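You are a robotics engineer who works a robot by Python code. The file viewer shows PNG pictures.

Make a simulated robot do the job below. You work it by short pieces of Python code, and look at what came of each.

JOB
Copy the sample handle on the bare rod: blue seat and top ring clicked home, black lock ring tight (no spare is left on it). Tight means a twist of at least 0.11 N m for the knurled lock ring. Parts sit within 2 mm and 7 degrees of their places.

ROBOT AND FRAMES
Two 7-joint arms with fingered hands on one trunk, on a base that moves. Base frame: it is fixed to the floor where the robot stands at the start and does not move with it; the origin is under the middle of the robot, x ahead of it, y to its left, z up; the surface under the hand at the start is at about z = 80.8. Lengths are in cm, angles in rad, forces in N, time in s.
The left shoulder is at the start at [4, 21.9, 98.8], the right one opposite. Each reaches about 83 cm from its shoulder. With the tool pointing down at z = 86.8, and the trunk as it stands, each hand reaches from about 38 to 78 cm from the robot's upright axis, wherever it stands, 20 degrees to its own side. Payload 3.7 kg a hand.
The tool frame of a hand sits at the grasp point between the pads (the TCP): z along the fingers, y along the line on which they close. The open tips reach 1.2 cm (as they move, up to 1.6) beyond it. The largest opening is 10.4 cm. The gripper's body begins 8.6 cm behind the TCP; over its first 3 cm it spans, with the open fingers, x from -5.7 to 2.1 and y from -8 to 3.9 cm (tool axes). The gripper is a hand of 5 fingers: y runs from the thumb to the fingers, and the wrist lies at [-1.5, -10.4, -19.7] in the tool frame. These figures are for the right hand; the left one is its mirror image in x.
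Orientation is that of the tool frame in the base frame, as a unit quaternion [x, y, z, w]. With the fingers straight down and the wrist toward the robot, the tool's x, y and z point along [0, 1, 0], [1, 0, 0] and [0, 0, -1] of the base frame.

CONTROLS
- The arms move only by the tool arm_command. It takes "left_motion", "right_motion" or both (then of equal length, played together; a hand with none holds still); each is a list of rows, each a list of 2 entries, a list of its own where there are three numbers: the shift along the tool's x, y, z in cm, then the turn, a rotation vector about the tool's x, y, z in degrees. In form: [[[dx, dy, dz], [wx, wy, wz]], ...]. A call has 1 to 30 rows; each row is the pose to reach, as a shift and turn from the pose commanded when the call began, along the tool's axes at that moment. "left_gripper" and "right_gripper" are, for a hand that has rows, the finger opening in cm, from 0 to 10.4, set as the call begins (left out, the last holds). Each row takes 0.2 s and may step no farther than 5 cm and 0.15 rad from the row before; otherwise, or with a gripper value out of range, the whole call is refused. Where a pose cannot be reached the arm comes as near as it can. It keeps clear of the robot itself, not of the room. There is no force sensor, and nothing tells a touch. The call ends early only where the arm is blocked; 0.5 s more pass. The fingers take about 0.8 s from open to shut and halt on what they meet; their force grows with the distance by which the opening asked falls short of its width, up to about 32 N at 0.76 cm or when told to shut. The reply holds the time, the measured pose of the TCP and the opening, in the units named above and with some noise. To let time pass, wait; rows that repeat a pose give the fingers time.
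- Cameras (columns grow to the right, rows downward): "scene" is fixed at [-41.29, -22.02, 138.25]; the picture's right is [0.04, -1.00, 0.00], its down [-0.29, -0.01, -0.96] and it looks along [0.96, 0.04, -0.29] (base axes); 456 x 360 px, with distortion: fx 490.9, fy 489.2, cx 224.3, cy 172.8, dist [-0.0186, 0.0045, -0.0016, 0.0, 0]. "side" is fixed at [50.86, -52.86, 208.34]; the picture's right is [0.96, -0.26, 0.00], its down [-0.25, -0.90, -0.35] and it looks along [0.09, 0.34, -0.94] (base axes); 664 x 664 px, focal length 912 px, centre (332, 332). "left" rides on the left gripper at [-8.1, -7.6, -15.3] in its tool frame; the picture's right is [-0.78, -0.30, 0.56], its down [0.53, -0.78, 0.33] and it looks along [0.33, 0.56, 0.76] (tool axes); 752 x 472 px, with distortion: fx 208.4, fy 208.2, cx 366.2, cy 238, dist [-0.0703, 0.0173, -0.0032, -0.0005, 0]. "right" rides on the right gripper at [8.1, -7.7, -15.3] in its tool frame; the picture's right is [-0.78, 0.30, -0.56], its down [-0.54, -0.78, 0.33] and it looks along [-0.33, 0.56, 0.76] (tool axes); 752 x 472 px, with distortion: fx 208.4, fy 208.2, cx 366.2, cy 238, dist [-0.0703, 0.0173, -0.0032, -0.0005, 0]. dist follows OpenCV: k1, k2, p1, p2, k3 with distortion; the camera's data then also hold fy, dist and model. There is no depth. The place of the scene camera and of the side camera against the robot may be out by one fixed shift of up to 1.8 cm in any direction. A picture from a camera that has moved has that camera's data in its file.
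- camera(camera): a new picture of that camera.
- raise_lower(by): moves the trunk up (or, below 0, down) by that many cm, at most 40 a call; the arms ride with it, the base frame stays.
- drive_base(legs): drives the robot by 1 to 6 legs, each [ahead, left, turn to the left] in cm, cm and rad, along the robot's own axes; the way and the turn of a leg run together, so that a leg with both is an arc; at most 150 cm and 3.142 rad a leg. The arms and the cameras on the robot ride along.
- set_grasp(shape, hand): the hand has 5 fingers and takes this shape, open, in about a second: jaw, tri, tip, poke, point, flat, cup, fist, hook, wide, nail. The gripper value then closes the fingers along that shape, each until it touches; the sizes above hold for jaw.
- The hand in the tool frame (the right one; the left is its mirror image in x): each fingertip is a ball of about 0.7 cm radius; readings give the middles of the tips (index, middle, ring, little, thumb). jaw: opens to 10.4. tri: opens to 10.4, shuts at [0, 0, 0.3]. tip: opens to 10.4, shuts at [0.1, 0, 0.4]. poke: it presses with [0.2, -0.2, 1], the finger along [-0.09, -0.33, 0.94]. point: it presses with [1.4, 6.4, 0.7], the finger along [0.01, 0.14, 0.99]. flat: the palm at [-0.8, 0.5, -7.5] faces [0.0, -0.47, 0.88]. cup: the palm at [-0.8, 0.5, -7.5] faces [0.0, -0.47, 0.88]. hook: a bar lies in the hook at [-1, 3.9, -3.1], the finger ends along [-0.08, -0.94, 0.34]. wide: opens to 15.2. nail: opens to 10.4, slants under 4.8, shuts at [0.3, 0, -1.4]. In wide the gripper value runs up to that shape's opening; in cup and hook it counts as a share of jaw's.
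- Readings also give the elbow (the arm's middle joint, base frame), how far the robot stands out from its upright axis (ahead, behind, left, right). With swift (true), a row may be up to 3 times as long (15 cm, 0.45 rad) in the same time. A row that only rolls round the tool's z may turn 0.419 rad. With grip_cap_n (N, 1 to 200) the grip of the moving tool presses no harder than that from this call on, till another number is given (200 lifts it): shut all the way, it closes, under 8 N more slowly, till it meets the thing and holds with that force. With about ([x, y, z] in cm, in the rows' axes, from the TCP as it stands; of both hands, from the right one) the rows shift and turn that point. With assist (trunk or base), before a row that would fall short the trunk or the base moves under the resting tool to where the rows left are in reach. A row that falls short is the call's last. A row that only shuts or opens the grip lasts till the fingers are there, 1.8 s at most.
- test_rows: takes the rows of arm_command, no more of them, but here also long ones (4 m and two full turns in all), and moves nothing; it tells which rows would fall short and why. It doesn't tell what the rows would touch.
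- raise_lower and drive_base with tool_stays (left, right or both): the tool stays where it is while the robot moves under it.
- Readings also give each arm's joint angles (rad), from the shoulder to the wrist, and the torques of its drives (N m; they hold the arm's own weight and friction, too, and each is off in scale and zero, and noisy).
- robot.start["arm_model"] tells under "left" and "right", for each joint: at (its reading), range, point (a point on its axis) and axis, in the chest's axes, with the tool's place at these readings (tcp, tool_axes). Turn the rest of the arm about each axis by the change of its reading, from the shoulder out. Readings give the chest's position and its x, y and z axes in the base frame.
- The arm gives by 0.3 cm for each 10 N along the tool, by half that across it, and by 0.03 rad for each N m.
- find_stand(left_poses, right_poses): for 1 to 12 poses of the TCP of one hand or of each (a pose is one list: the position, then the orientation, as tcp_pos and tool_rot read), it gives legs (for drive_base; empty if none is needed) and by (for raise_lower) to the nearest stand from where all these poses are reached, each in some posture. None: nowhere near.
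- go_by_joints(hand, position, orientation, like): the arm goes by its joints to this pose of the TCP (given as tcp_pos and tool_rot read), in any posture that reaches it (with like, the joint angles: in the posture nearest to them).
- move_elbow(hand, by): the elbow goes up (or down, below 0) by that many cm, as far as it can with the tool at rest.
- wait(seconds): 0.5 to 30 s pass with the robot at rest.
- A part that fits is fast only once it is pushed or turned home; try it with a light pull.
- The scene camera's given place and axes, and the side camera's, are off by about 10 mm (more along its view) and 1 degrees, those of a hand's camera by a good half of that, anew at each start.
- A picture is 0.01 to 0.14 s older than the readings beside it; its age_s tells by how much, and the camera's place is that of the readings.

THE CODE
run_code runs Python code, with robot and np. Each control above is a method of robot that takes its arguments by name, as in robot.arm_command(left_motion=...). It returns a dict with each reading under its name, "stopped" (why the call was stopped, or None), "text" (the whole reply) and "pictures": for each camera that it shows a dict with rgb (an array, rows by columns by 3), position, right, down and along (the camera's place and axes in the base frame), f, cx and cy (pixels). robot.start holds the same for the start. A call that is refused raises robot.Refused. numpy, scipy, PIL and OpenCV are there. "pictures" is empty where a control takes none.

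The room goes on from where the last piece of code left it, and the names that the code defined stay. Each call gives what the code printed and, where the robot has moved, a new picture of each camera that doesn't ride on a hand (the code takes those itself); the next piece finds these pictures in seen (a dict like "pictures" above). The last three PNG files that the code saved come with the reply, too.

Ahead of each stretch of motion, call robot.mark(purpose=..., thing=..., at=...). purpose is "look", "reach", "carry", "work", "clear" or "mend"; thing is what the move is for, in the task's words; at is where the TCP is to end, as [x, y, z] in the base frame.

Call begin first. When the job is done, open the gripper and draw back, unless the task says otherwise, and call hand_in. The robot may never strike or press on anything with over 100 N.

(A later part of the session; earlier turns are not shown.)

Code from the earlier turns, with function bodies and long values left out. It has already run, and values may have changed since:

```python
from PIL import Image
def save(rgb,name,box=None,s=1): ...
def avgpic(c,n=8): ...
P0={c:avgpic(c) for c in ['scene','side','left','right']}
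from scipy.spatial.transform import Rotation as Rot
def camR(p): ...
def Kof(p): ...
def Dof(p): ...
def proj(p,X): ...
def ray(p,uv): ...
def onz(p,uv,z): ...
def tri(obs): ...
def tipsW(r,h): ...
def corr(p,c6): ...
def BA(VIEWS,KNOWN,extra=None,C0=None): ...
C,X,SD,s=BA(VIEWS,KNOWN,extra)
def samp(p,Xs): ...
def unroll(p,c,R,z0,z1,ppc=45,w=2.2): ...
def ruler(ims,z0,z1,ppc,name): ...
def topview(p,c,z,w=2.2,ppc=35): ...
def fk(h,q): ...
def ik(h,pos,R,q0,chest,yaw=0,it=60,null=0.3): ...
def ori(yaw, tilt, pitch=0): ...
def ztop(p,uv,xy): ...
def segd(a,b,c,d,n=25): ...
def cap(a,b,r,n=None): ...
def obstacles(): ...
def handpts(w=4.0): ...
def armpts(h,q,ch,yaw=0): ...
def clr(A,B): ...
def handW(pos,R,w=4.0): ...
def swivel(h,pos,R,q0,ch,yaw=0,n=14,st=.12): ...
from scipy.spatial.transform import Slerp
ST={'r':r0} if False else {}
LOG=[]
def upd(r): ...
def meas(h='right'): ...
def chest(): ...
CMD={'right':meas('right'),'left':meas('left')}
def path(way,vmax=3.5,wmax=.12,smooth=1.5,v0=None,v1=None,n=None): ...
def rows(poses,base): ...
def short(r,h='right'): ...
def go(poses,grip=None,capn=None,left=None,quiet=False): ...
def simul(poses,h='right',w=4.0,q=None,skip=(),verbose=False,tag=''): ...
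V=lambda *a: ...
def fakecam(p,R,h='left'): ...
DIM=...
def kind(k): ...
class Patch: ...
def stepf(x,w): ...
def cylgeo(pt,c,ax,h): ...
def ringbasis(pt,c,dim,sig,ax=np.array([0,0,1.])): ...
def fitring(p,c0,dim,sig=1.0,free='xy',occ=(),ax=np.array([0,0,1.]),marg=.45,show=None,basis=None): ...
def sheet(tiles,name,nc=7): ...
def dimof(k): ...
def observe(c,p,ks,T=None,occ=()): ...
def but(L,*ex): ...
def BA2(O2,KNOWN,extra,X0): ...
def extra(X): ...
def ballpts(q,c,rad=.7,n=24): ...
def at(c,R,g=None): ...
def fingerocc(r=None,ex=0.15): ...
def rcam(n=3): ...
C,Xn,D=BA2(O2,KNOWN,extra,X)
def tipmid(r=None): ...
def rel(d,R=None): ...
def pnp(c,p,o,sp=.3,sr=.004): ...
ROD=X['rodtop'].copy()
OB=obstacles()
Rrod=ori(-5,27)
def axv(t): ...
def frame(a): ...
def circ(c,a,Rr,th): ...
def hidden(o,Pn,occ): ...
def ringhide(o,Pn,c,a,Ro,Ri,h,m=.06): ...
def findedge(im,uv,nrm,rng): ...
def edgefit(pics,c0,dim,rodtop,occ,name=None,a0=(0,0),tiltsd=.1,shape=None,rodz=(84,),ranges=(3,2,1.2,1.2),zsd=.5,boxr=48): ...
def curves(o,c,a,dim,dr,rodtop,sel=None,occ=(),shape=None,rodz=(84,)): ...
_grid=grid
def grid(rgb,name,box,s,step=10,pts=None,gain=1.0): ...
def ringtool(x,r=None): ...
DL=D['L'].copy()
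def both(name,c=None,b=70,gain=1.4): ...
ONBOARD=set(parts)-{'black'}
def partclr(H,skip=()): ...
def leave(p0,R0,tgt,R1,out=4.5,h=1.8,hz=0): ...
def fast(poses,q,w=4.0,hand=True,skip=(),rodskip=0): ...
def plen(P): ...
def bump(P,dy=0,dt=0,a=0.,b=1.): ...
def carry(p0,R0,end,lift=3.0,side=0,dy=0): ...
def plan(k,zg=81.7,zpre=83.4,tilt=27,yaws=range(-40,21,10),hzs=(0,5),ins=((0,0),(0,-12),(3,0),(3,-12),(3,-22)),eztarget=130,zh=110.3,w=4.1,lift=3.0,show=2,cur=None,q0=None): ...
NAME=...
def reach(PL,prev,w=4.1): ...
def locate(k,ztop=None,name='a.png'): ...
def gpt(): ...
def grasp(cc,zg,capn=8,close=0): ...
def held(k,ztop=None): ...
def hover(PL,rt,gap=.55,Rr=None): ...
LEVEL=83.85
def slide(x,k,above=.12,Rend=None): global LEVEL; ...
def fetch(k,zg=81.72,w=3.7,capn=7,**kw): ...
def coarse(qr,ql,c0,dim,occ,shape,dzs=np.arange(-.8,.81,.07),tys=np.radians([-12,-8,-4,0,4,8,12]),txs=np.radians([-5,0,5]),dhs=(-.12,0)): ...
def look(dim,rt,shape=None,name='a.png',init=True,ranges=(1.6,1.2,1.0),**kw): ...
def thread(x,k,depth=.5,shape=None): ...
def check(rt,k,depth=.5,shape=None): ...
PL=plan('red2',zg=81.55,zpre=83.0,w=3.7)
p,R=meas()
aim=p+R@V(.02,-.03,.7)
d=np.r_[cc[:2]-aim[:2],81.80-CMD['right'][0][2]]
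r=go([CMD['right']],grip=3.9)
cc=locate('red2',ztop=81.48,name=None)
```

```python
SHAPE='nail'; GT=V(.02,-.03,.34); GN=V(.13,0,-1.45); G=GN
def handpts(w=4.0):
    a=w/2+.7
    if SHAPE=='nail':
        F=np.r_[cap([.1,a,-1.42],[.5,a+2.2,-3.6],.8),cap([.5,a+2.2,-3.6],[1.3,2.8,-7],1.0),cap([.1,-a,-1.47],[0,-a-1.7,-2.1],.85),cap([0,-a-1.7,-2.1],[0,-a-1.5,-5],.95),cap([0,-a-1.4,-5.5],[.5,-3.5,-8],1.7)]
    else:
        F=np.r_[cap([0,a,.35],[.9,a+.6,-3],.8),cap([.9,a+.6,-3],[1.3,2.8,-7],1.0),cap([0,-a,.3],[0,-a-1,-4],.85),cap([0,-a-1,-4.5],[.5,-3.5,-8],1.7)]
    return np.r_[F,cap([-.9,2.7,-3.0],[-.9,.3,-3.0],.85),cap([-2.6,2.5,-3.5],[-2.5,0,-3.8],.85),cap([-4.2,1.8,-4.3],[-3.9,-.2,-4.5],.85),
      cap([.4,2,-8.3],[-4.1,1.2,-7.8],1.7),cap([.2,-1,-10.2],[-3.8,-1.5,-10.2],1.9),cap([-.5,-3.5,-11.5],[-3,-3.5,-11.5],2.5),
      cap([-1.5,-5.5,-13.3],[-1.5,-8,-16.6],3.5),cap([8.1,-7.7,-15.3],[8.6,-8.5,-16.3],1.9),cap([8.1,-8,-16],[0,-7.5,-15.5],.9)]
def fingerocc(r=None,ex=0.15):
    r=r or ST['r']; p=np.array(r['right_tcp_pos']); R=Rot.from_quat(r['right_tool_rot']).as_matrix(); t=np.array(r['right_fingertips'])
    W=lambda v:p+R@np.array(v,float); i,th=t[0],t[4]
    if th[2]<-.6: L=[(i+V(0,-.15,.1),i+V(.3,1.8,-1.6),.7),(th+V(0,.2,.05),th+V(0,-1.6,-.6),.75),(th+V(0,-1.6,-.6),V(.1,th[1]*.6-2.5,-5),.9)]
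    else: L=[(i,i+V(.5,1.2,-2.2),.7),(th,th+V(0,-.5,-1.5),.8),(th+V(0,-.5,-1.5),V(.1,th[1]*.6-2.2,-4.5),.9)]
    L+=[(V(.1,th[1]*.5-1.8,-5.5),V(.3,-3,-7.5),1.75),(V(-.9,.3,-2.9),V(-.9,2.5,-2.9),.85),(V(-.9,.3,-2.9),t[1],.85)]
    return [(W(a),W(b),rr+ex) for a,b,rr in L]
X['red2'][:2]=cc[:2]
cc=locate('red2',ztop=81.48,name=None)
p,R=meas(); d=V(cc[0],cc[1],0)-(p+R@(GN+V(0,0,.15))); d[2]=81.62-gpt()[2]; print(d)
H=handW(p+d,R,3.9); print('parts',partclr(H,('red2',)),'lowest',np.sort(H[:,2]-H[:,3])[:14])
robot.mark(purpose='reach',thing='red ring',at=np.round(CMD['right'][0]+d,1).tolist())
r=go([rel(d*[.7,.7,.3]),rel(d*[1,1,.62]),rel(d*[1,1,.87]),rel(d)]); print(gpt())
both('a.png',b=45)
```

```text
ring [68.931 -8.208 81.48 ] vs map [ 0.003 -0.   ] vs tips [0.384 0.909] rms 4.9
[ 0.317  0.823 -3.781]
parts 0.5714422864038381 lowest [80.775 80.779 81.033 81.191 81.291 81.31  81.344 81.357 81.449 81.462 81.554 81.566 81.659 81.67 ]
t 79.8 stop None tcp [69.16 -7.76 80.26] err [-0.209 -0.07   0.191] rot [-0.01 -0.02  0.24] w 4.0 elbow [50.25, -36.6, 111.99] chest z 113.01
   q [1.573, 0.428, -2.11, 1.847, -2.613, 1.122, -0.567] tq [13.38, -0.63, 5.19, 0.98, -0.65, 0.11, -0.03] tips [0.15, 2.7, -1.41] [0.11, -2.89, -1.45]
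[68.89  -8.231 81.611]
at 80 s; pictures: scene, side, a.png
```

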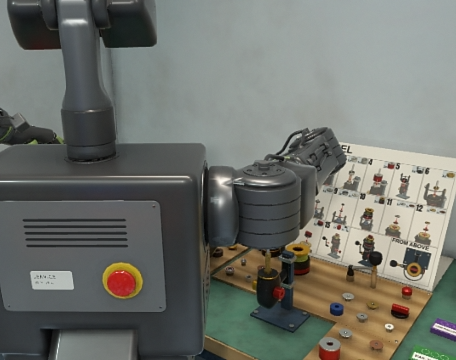

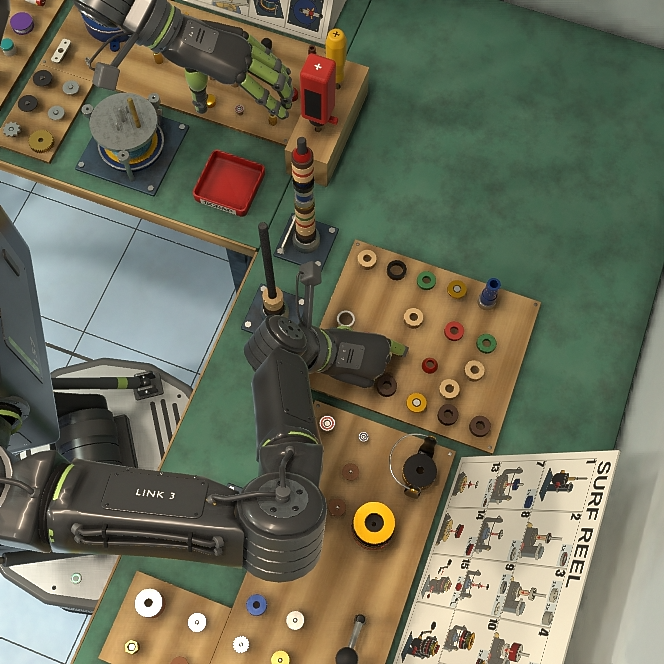

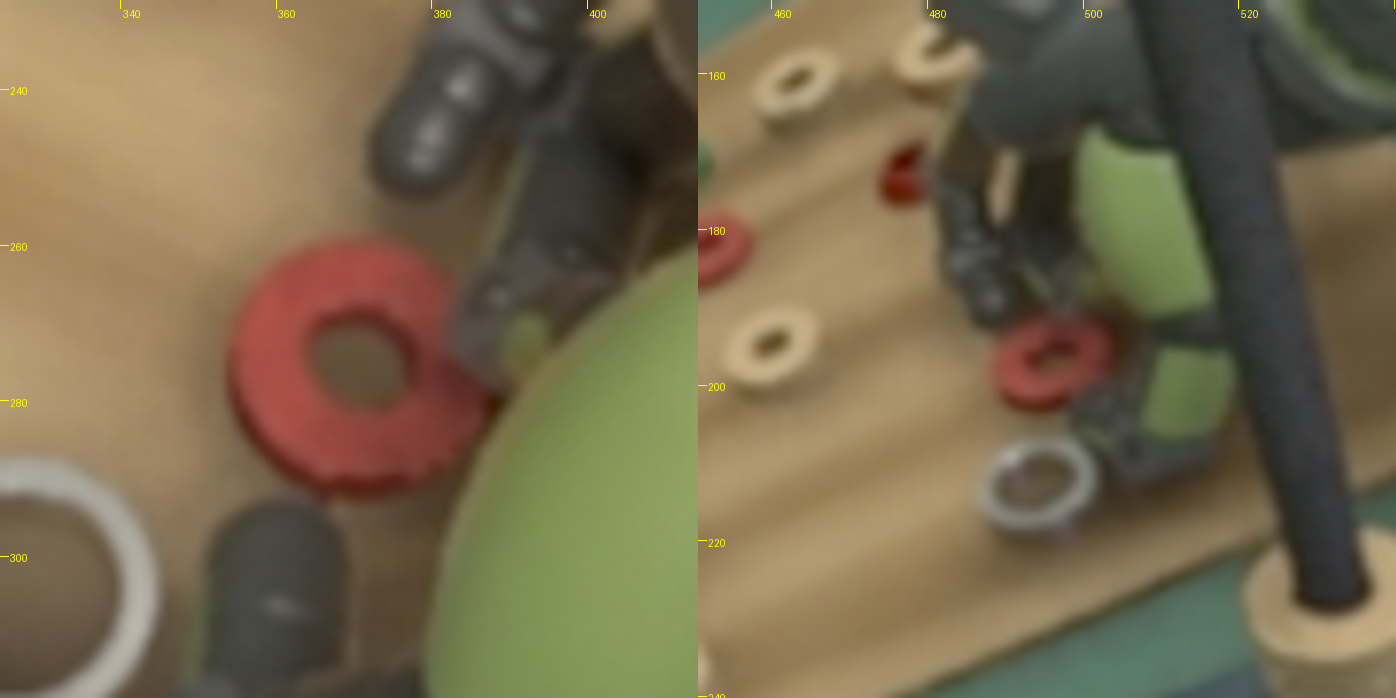

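```python
r=go([rel([0,0,-.2])]); print(gpt(),r['chest axes'][2])
r=go([CMD['right']]*2,grip=0,capn=5); print(gpt())
both('a.png',b=45); print(held('red2',81.48))
```

```text
t 80.3 stop None tcp [69.15 -7.77 80.23] err [-0.219 -0.08   0.361] rot [0.11 0.05 0.17] w 4.02 elbow [50.25, -36.6, 111.99] chest z 113.01
   q [1.573, 0.428, -2.11, 1.845, -2.615, 1.121, -0.567] tq [12.12, -0.83, 4.27, 0.85, -0.31, -0.01, -0.12] tips [0.17, 2.77, -1.4] [0.18, -2.8, -1.5]
[68.881 -8.243 81.58 ] [0.0012, 0.0011, 1.0]
t 81.2 stop None tcp [69.16 -7.71 80.22] err [-0.209 -0.02   0.351] rot [0.11 0.05 0.17] w 2.64 elbow [50.34, -36.43, 111.9] chest z 113.01
   q [1.571, 0.428, -2.11, 1.845, -2.613, 1.119, -0.569] tq [13.07, -0.66, 4.52, 0.42, -0.45, 0.25, -0.08] tips [0.26, 1.81, -1.39] [0.38, -2.23, -1.48]
[68.891 -8.183 81.57 ]
held in tool [ 0.1    0.027 -1.364]
[ 0.1    0.027 -1.364]
at 81 s; pictures: scene, side, a.png
```

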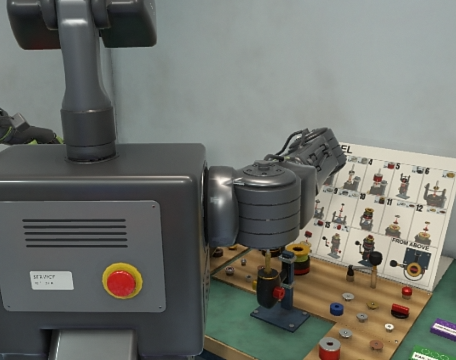

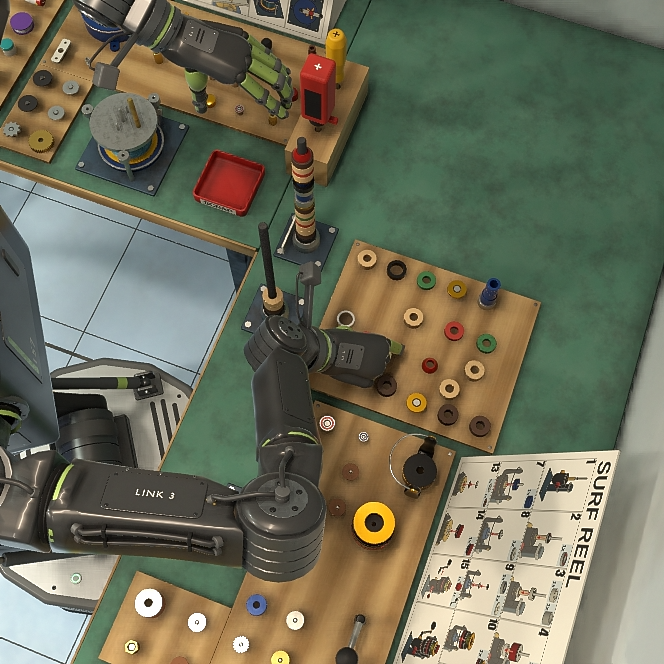

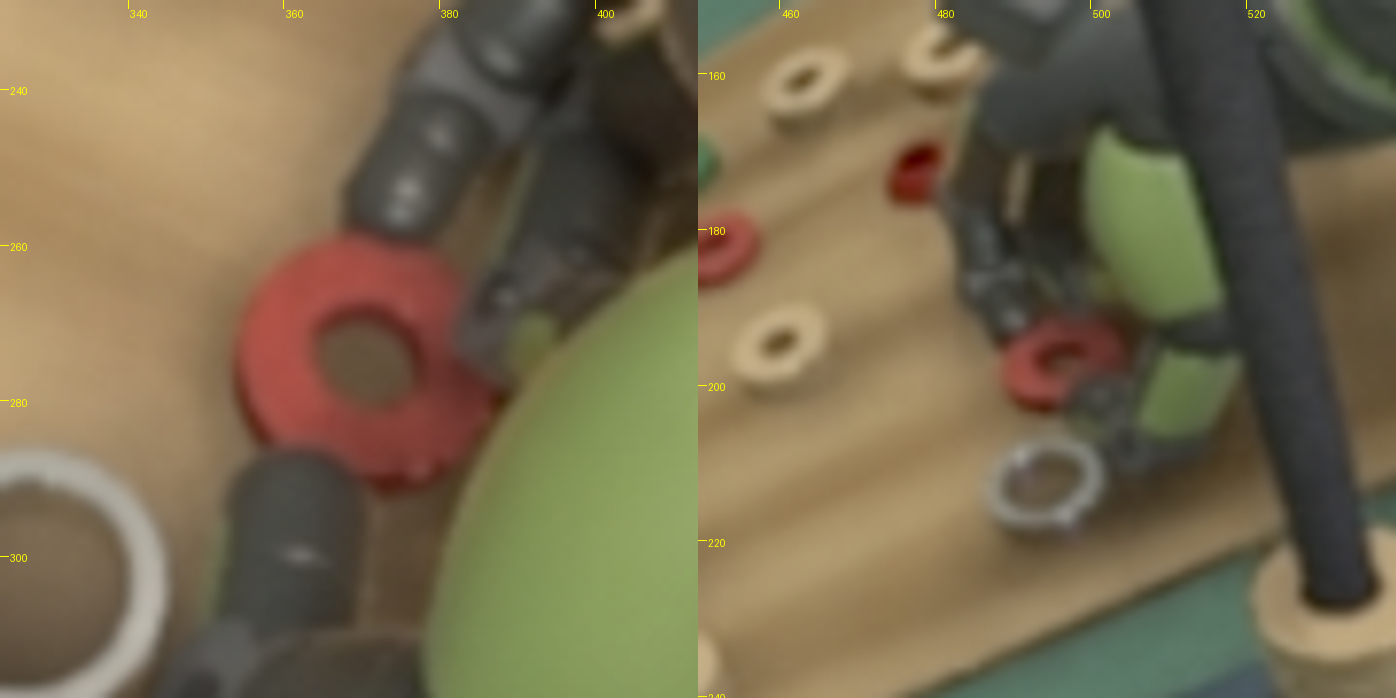

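```python
robot.mark(purpose='carry',thing='red ring',at=[56.9,-0.3,87.0])
r=go([rel([0,0,z]) for z in (.4,1.1,1.9,2.7)])
both('a.png',b=45); print(held('red2',gpt()[2]-.1))
```

```text
t 82.5 stop None tcp [69.38 -7.85 82.66] err [ 0.011 -0.16   0.091] rot [0.04 0.17 0.13] w 2.23 elbow [49.94, -36.83, 113.37] chest z 113.01
   q [1.623, 0.447, -2.087, 1.885, -2.557, 1.141, -0.599] tq [14.44, -0.72, 6.01, 1.09, -0.81, 0.2, 0.03] tips [0.26, 1.81, -1.39] [0.25, -1.94, -1.42]
held in tool [ 0.067 -0.058 -1.37 ]
[ 0.067 -0.058 -1.37 ]
at 82 s; pictures: scene, side, a.png
```

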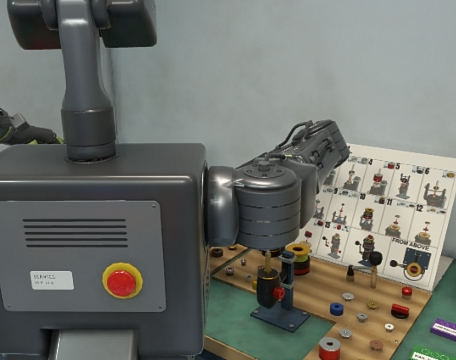

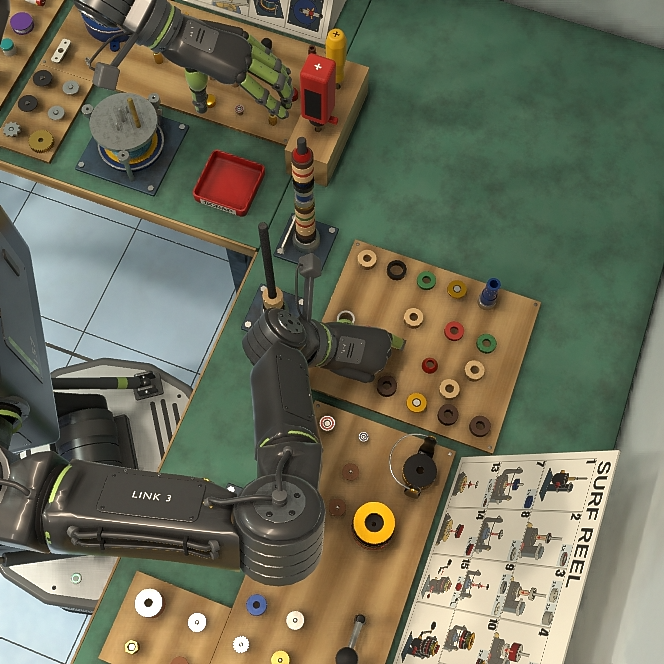

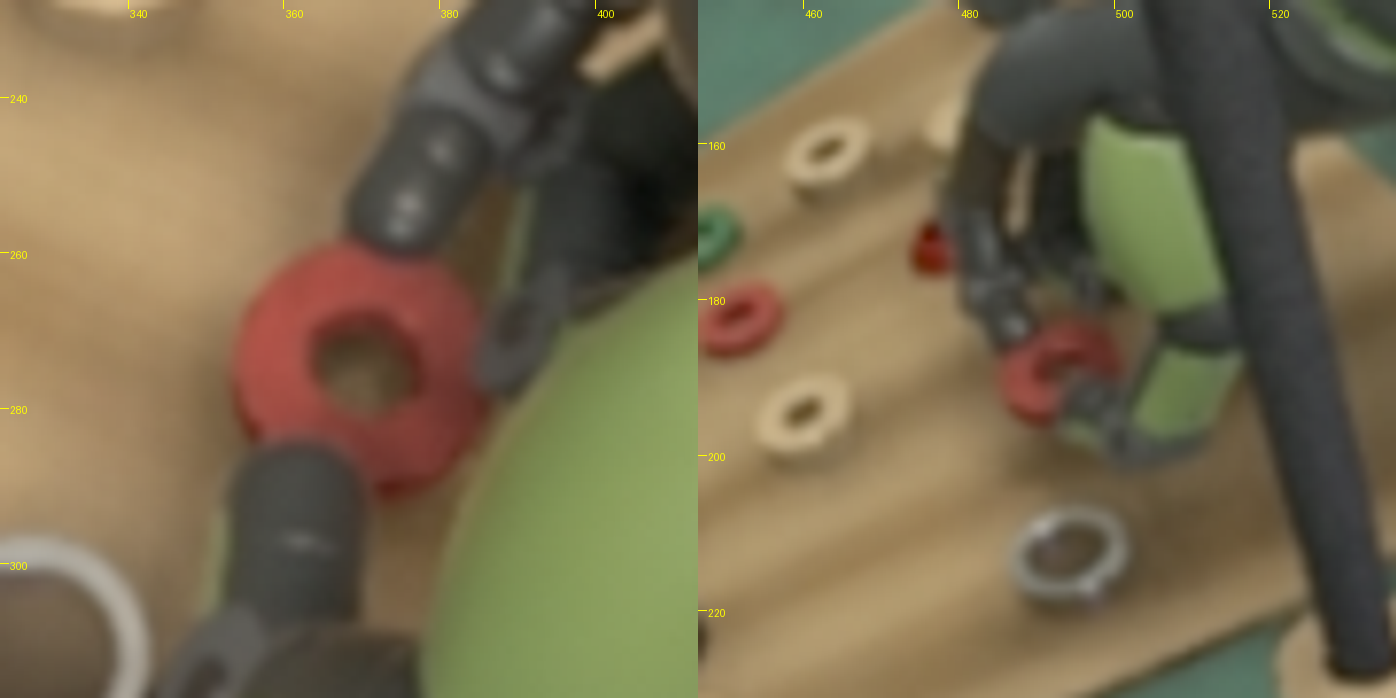

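```python
rt=V(.08,-.03,-1.33)
def hover(PL,rt,gap=.55,Rr=None):
    k=PL['k']; h=DIM[kind(k)][2]; Rr=ori(-5,PL['tilt']) if Rr is None else Rr
    err=V(-.17,-.07,.13)
    end=(V(ROD[0],ROD[1],ROD[2]+gap+h)-Rr@rt-err,Rr)
    pc=carry(*CMD['right'],end,side=PL['side'],dy=PL['dy'],lift=PL['lift'])
    q,b=fast(pc,np.array(ST['r']['right_joint angles']),3,skip=(k,))
    # the part itself and the hand must pass over the rod's end
    top=min(clr(np.r_[handW(p,R,3),[np.r_[p+R@rt-[0,0,h/2],min(.8,h/2)]]],OB['rod']) for p,R in pc[:-2])
    print(b,'over top %.1f'%top); assert b['er']<.2 and b['arm']>2 and b['rod']>1.2 and top>.6
    robot.mark(purpose='carry',thing=NAME[kind(k)],at=np.round(V(ROD[0],ROD[1],LEVEL+h)-Rr@rt,1).tolist())
    ONBOARD.discard(k)
    return go(pc)
PL['lift']=1.0
hover(PL,rt,gap=.65)
x=look(DIM['red'],rt,dict(lead=.1))
```

```text
{'arm': 6.6, 'rod': 2.0, 'hand': 8.2, 'part': 2.67, 'mg': 0.33, 'q6': 1.14, 'er': 0.0, 'ez': 129.1} over top 1.9
t 85.5 stop None tcp [ 56.88   0.24 109.16] err [-0.238 -0.178  0.223] rot [-0.15 -0.12 -0.03] w 0.0 elbow [44.46, -38.45, 129.18] chest z 112.55
   q [2.185, 0.497, -1.691, 2.155, -1.784, 1.171, -1.094] tq [10.98, -1.04, 5.08, -2.56, -0.77, -0.28, 0.0] tips [0.45, 0.43, -1.3] [0.22, -0.69, -1.45]
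ring off [-0.535  0.265] (init [ 0.05  0.11 -0.02] sc 2.53 h 0.75) gap 1.19 tilt [ 8.9 17.1] in tool [ 0.573 -0.523 -1.577] cam [-0.    0.01 -0.  ] [ 0.01 -0.02 -0.02]
at 85 s; pictures: scene, side, a.png
```

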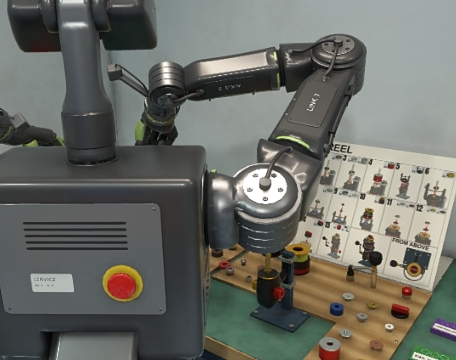

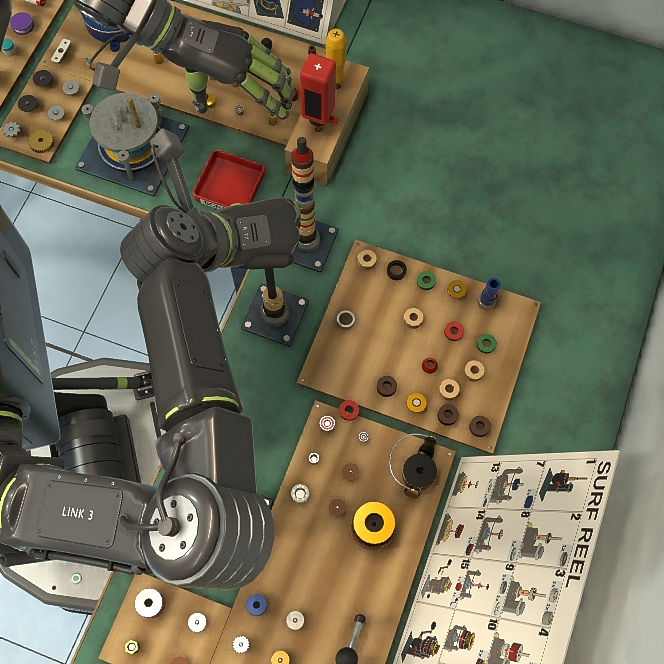

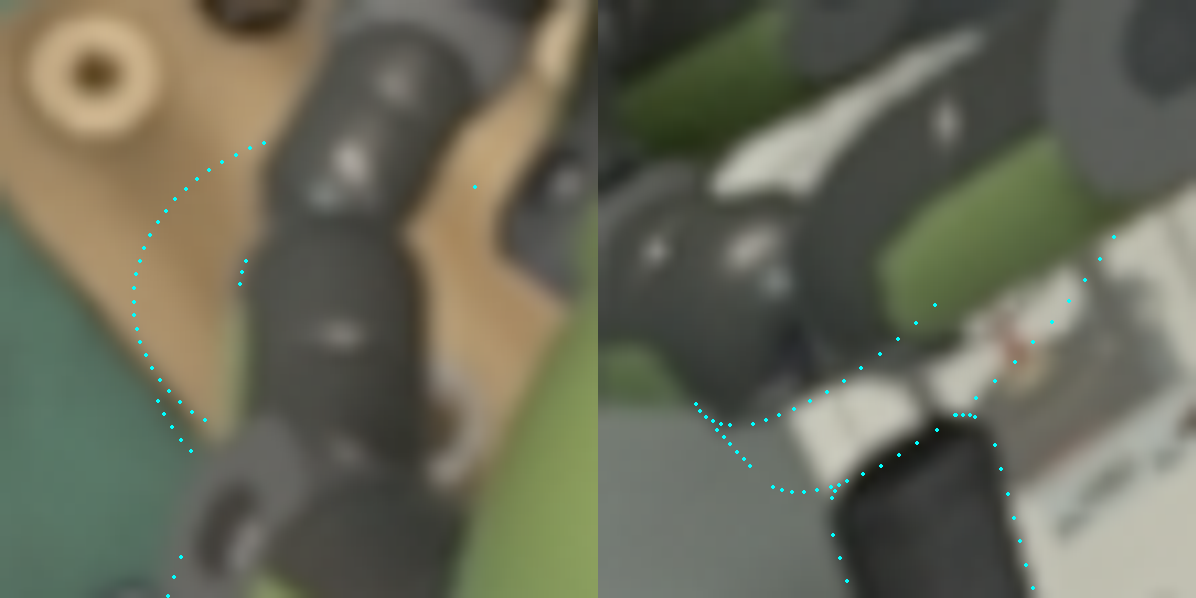

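```python
s_=avgpic('side',4); a=s_['rgb']*(P0['side']['rgb'][250:330,520:600].mean()/s_['rgb'][250:330,520:600].mean())
box=(290,230,550,560)
A=_grid(a,'a.png',box,3,step=20); B=_grid(P0['side']['rgb'],'a.png',box,3,step=20)
Image.fromarray(np.concatenate([np.asarray(B),np.asarray(A)],1)).save('a.png')
grid(s_['rgb'],'b.png',(310,380,390,450),10,gain=1.2)
pl_=avgpic('left',3); grid(pl_['rgb'],'c.png',(480,110,620,220),8,gain=1.4)
print(onz(corr(s_,C['side']),[[349,410]],81.5))
```

```text
[[ 63.671 -17.925  81.5  ]]
at 85 s; pictures: a.png, b.png, c.png
```

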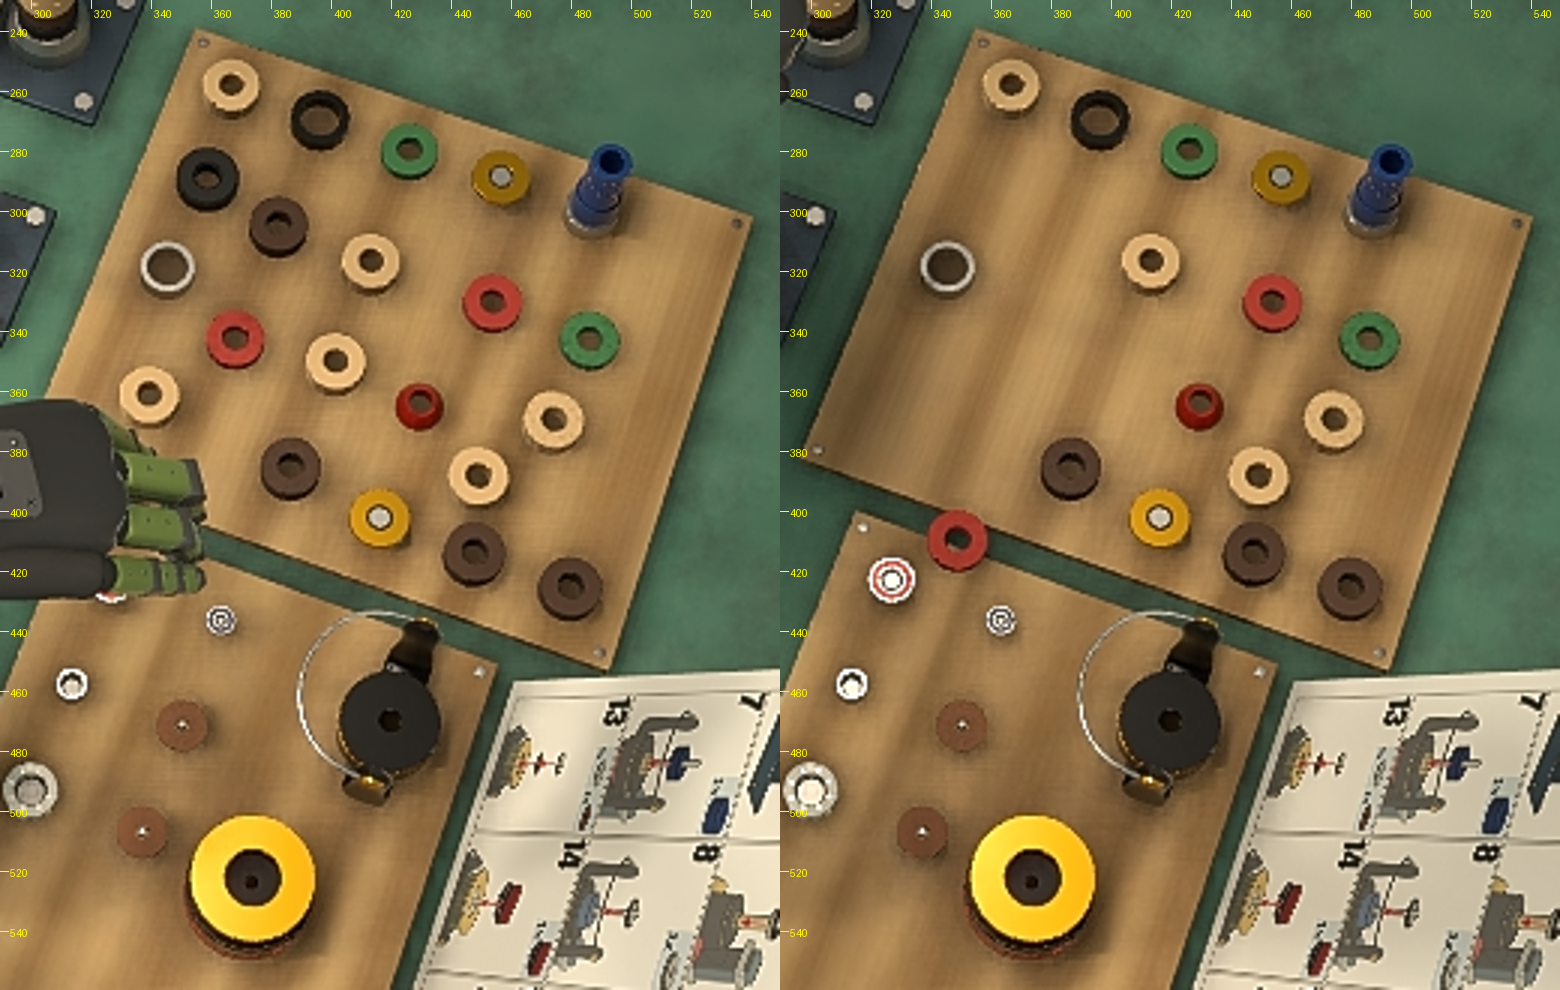

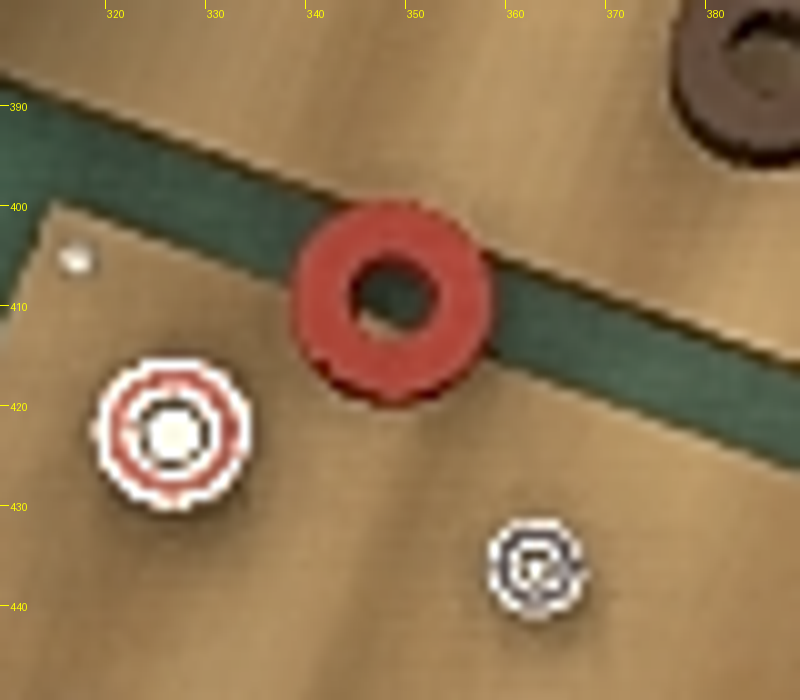

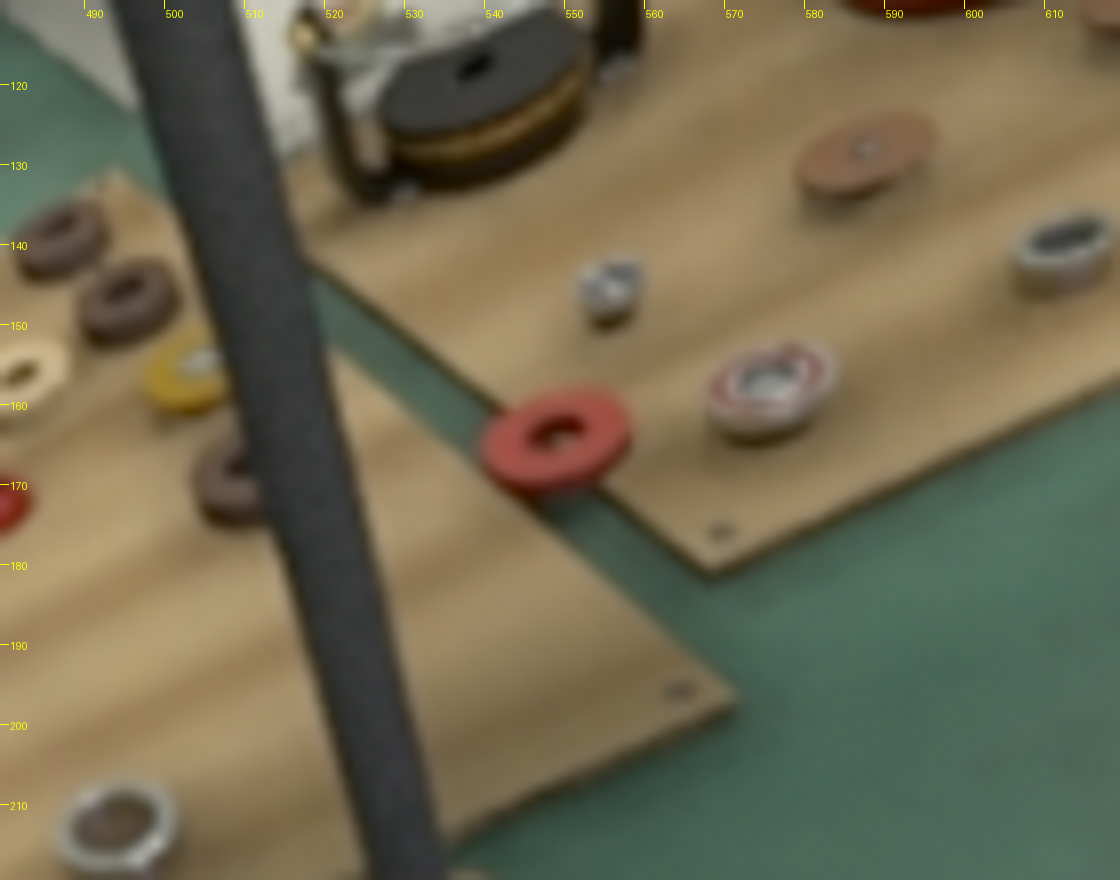

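```python
qs_=corr(s_,C['side']); ql=corr(pl_,C['left']+DL)
c,e=tri([(qs_,(348.7,408.9)),(ql,(549.2,163.8))]); print(c,e)
print('gap edges',onz(qs_,[[320,390.8],[380,411.7],[320,401.7],[380,423]],80.75))
for nm,a,b in (('bear1',(326.7,422.7),(575.4,156.8)),('bear2',(363,436.3),(555.7,145))):
    X[nm],e=tri([(qs_,a),(ql,b)]); print(nm,X[nm],e); ONBOARD.add(nm)
DIM['bear']=(1.15,.3,.6)
X['red2']=V(c[0],c[1],81.5); ONBOARD.add('red2')
SHAPE='tip'; G=GT
p0,R0=CMD['right']
for yaw in (-35,-28,-42):
    R1=ori(yaw,27); mid=Slerp([0,1],Rot.from_matrix([R0,R1]))
    pm=at(V(c[0],c[1]+.5,90),R1)
    pa=path([(p0,R0),(p0+[1.5,-2.5,1.6],R0),(p0+[4,-7,-1],mid(.3).as_matrix()),pm],smooth=1.2)
    q,a=fast(pa,np.array(ST['r']['right_joint angles']),4,skip=('red2',)); q2,b=fast(path([pm,at(V(c[0],c[1],81.3),R1)]),q,3.7,skip=('red2',))
    q3,cc_=fast(carry(*at(V(c[0],c[1],81.3),R1),at(V(*ROD[:2],110.3),Rrod)),q2,3,skip=('red2',))
    print(yaw,a,b,cc_,sep='\n   ')
```

```text
[ 63.694 -17.734  81.443] [array([ 0.1, -0.1]), array([ 0.1, -0. ])]
gap edges [[ 60.417 -13.849  80.75 ]
 [ 68.018 -19.108  80.75 ]
 [ 60.001 -15.448  80.75 ]
 [ 67.556 -20.729  80.75 ]]
bear1 [ 60.112 -19.065  82.093] [array([ 0.4, -0.3]), array([ 0.5, -0. ])]
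bear2 [ 64.606 -22.233  81.843] [array([ 0.4, -0.3]), array([ 0.4, -0. ])]
-35
   {'arm': 5.0, 'rod': 1.8, 'hand': 5.7, 'part': 7.36, 'mg': 0.23, 'q6': 1.15, 'er': 0.0, 'ez': 117.5}
   {'arm': 2.1, 'rod': 9.7, 'hand': 3.6, 'part': 0.61, 'mg': 0.13, 'q6': 1.21, 'er': 0.0, 'ez': 112.5}
   {'arm': 2.1, 'rod': 3.2, 'hand': 3.8, 'part': 1.02, 'mg': 0.16, 'q6': 1.2, 'er': 0.0, 'ez': 128.8}
-28
   {'arm': 4.9, 'rod': 1.8, 'hand': 5.9, 'part': 7.27, 'mg': 0.24, 'q6': 1.15, 'er': 0.0, 'ez': 116.7}
   {'arm': 2.2, 'rod': 10.6, 'hand': 3.2, 'part': 0.29, 'mg': 0.1, 'q6': 1.09, 'er': 0.0, 'ez': 111.9}
   {'arm': 2.2, 'rod': 3.2, 'hand': 3.4, 'part': 0.78, 'mg': 0.13, 'q6': 1.1, 'er': 0.0, 'ez': 128.9}
-42
   {'arm': 5.5, 'rod': 1.7, 'hand': 5.6, 'part': 7.46, 'mg': 0.23, 'q6': 1.15, 'er': 0.0, 'ez': 118.2}
   {'arm': 2.1, 'rod': 8.9, 'hand': 3.7, 'part': 0.78, 'mg': 0.19, 'q6': 1.31, 'er': 0.0, 'ez': 113.1}
   {'arm': 2.3, 'rod': 3.1, 'hand': 4.0, 'part': 1.19, 'mg': 0.21, 'q6': 1.2, 'er': 0.0, 'ez': 128.6}
at 85 s; pictures: none, as the robot has not moved
```

```python
R1=ori(-38,27); mid=Slerp([0,1],Rot.from_matrix([R0,R1])); pm=at(V(c[0],c[1]+.3,88.5),R1)
pa=path([(p0,R0),(p0+[1.5,-2.5,1.6],R0),(p0+[4,-7,-1],mid(.3).as_matrix()),pm],smooth=1.2)
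robot.mark(purpose='mend',thing='red ring',at=np.round(at(V(c[0],c[1],81.6),R1)[0],1).tolist())
r=go(pa)
r=upd(robot.set_grasp(shape='tip',hand='right'))
pa=path([CMD['right'],at(V(c[0],c[1],82.9),R1)],vmax=1.3)
simul(pa,w=6)
r=go(pa,grip=3.6)
cc=locate('red2',ztop=81.5,name=None); both('a.png',b=50)
```

```text
t 88.5 stop None tcp [ 63.5  -17.7   89.02] err [-0.111 -0.112  0.226] rot [ 0.31  0.13 -0.07] w 0.0 elbow [43.94, -46.47, 117.13] chest z 112.58
   q [1.808, 0.787, -2.105, 2.267, -2.491, 1.302, -0.581] tq [12.07, -2.16, 5.07, 0.83, -0.68, 0.19, -0.05] tips [0.45, 0.43, -1.3] [0.22, -0.69, -1.45]
 sim: rows 5 arm (2.2, 'spindle') hand (2.6, 'rotor') margin 0.2 err 0.0 elbow [ 44.894 -45.181 113.816] q [ 1.66  0.74 -2.17  2.19 -2.66  1.27 -0.5 ]
t 91.2 stop None tcp [ 63.41 -17.99  83.2 ] err [-0.201 -0.102  0.006] rot [0.08 0.27 0.03] w 3.35 elbow [44.76, -45.62, 113.55] chest z 112.58
   q [1.658, 0.764, -2.154, 2.203, -2.667, 1.272, -0.513] tq [12.05, -1.5, 5.17, 1.79, -0.68, 0.2, -0.01] tips [0.01, 1.99, 0.43] [0.08, -2.4, 0.26]
ring [ 63.707 -17.746  81.5  ] vs map [ 0.013 -0.012] vs tips [ 0.339 -0.038] rms 12.7
at 91 s; pictures: scene, side, a.png
```

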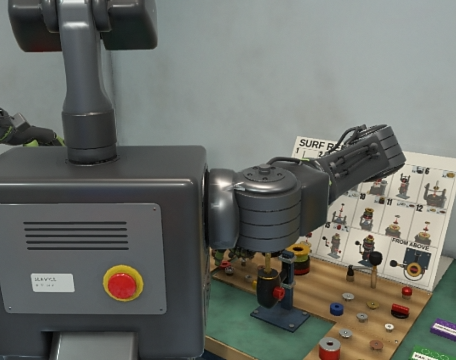

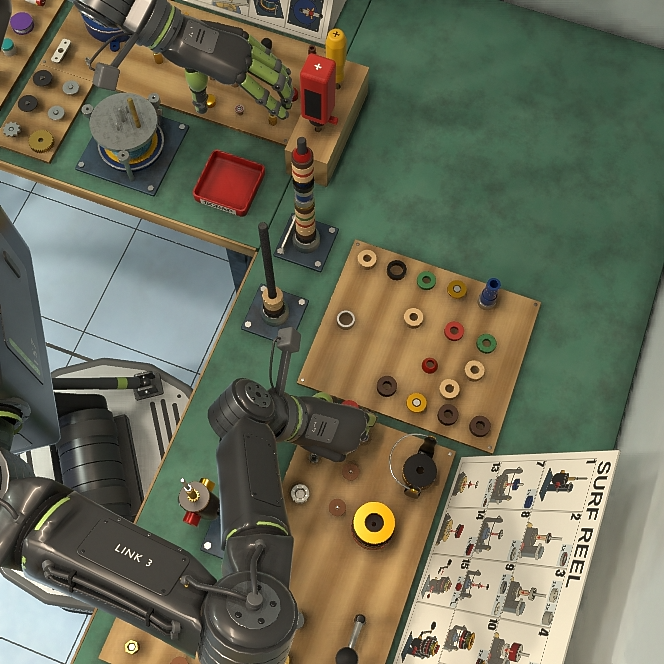

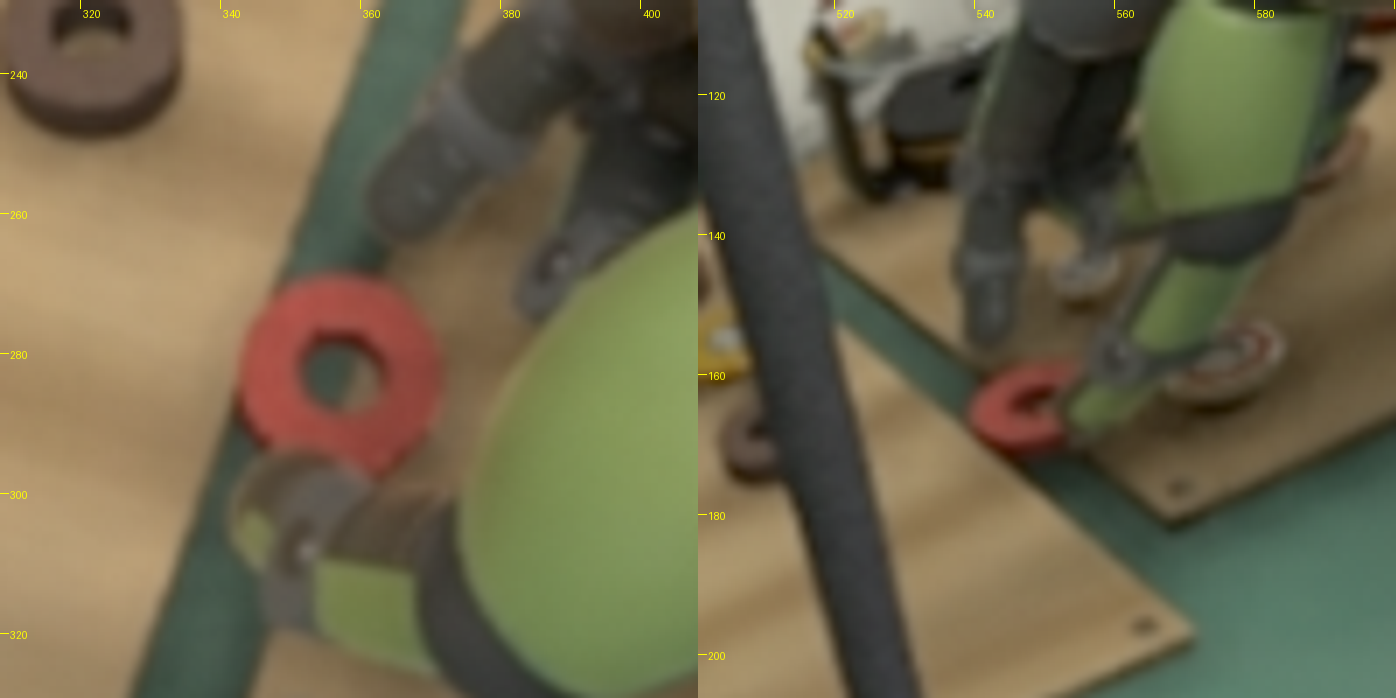

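```python
both('a.png',b=50)
print([ (l['clock'],l['right_gripper_width'],l['right_fingertips'][0],l['right_fingertips'][4]) for l in LOG[-3:]])
```

```text
[(88.5, 0.0, [0.45, 0.43, -1.3], [0.22, -0.69, -1.45]), (89.4, 9.25, [-0.04, 5.6, 0.27], [0.06, -5.58, 0.19]), (91.2, 3.35, [0.01, 1.99, 0.43], [0.08, -2.4, 0.26])]
at 91 s; pictures: a.png
```

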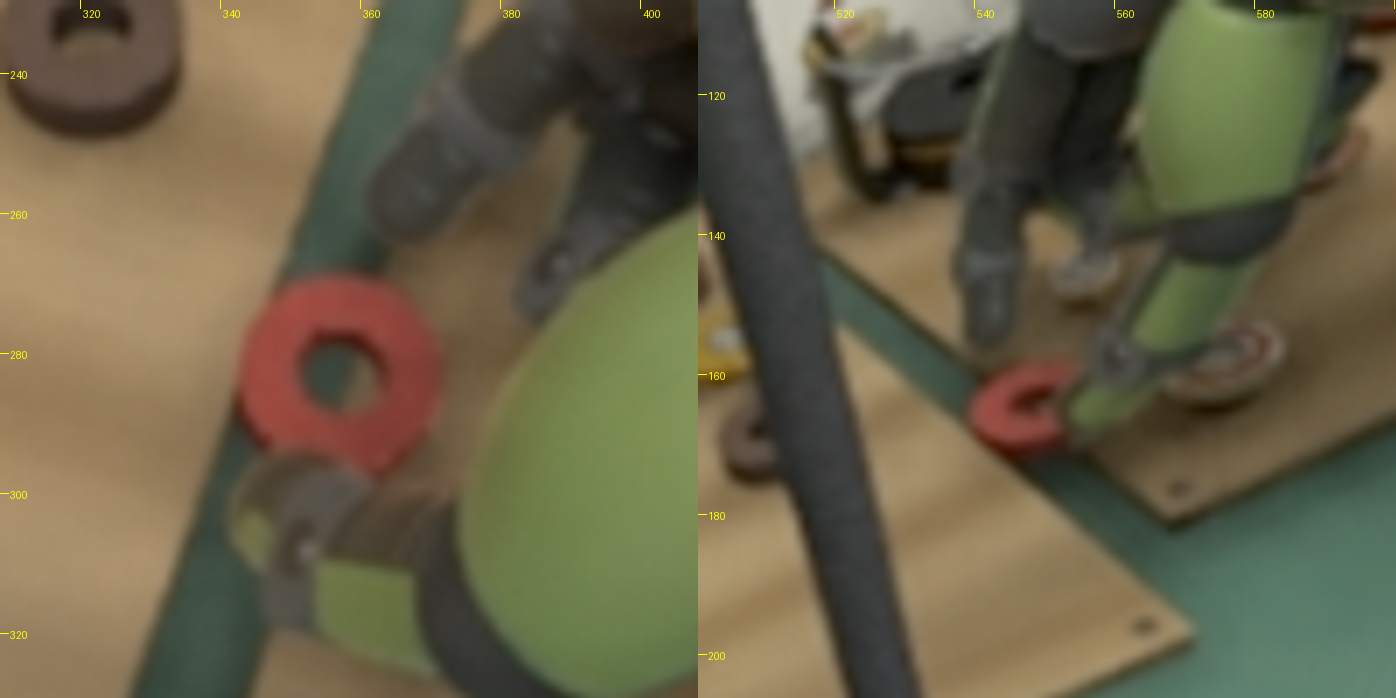

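```python
p,R=meas(); aim=p+R@V(.02,-.03,.6)
d=np.r_[cc[:2]-aim[:2],-.25]; print(d)
r=go([rel(d*.6),rel(d)],grip=4.0)
cc=locate('red2',ztop=81.5,name=None); p,R=meas(); print(cc[:2]-(p+R@V(.02,-.03,.6))[:2])
both('a.png',b=50)
```

```text
[ 0.144 -0.004 -0.25 ]
t 91.8 stop None tcp [ 63.64 -18.08  83.07] err [-0.116 -0.188  0.126] rot [ 0.31  0.13 -0.07] w 4.0 elbow [44.74, -45.53, 113.3] chest z 112.58
   q [1.653, 0.759, -2.152, 2.196, -2.67, 1.269, -0.511] tq [11.91, -1.43, 4.89, 1.33, -0.81, 0.12, -0.03] tips [0.15, 2.73, 0.41] [-0.03, -2.81, 0.27]
ring [ 63.672 -17.823  81.5  ] vs map [-0.022 -0.089] vs tips [-0.064  0.068] rms 11.9
[-0.123  0.008]
at 92 s; pictures: scene, side, a.png
```

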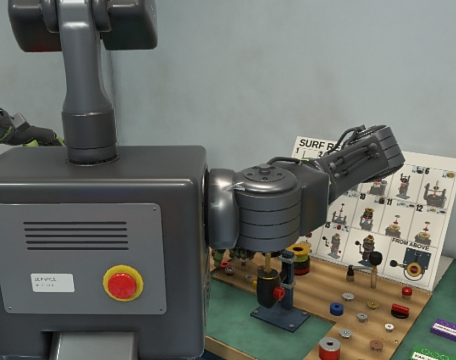

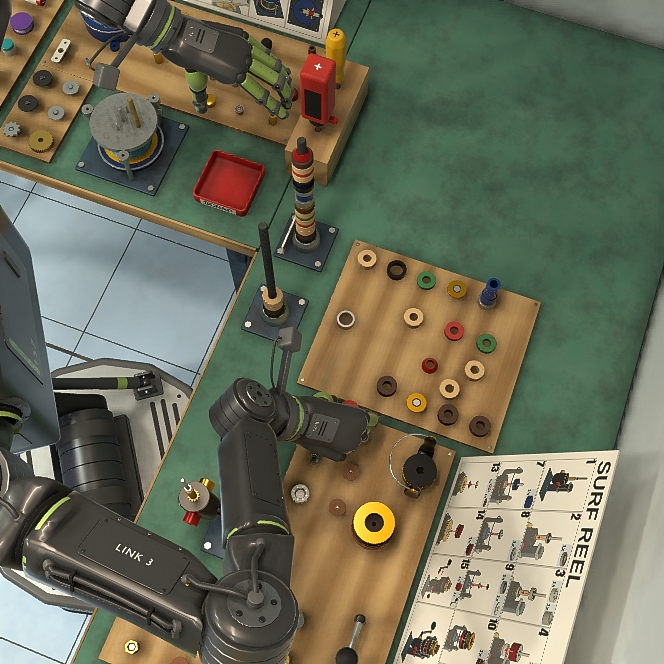

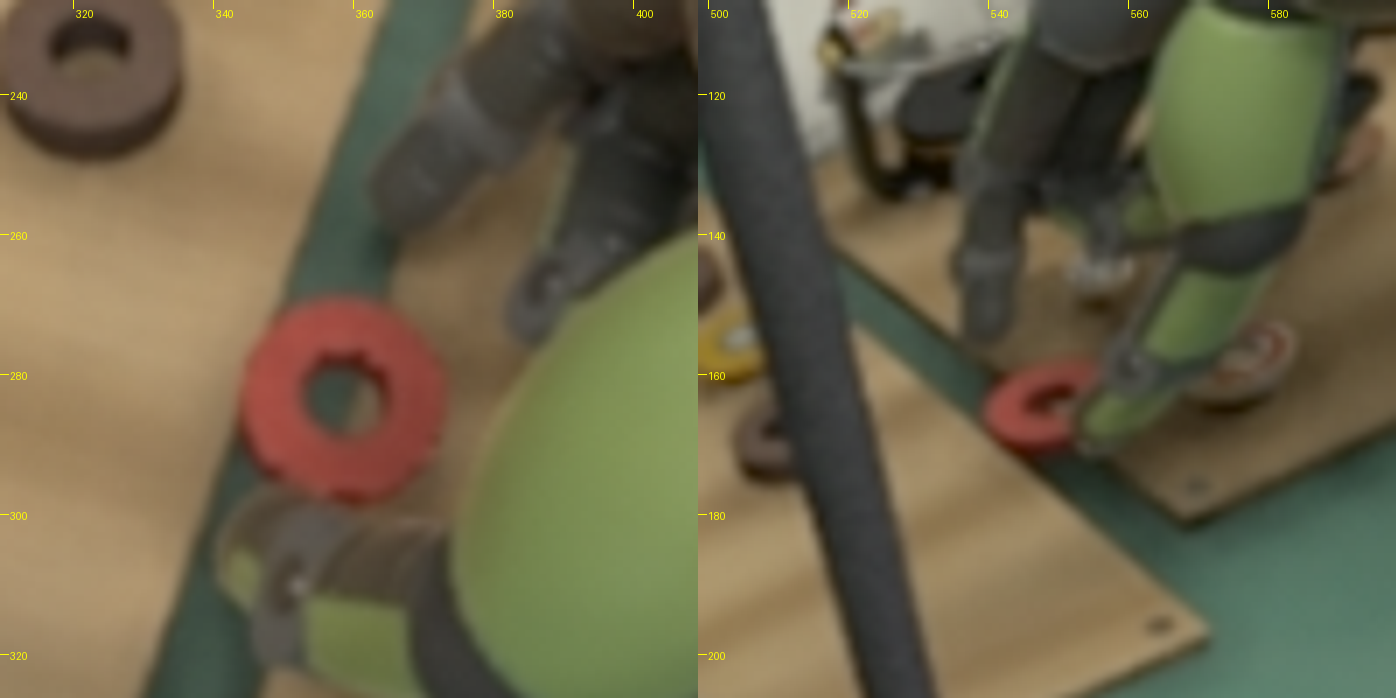

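```python
d=V(-.06,.02,81.58-CMD['right'][0][2])
r=go([rel(d*[1,1,.5]),rel(d*[1,1,.85]),rel(d)]); print(gpt())
r=go([CMD['right']]*2,grip=2.5,capn=3); print(gpt())
both('a.png',b=35); print(held('red2',81.5))
```

```text
t 92.9 stop None tcp [ 63.58 -17.94  81.87] err [-0.116 -0.068  0.29 ] rot [ 0.08 -0.23 -0.06] w 3.94 elbow [45.0, -45.35, 113.17] chest z 112.6
   q [1.635, 0.742, -2.178, 2.176, -2.709, 1.262, -0.48] tq [10.11, -2.05, 3.84, 1.6, -0.03, -0.15, -0.05] tips [-0.02, 2.62, 0.4] [-0.03, -2.81, 0.27]
[ 63.664 -17.786  81.577]
t 94.3 stop None tcp [ 63.62 -17.96  81.79] err [-0.076 -0.088  0.21 ] rot [ 0.09 -0.13  0.22] w 2.74 elbow [45.27, -45.13, 113.22] chest z 112.57
   q [1.632, 0.742, -2.182, 2.175, -2.712, 1.257, -0.482] tq [11.14, 0.31, 3.51, 1.87, -0.07, 0.39, -0.14] tips [0.18, 1.9, 0.44] [0.01, -2.02, 0.12]
[ 63.702 -17.805  81.497]
held in tool [ 0.043 -0.081  0.348]
[ 0.043 -0.081  0.348]
at 94 s; pictures: scene, side, a.png
```

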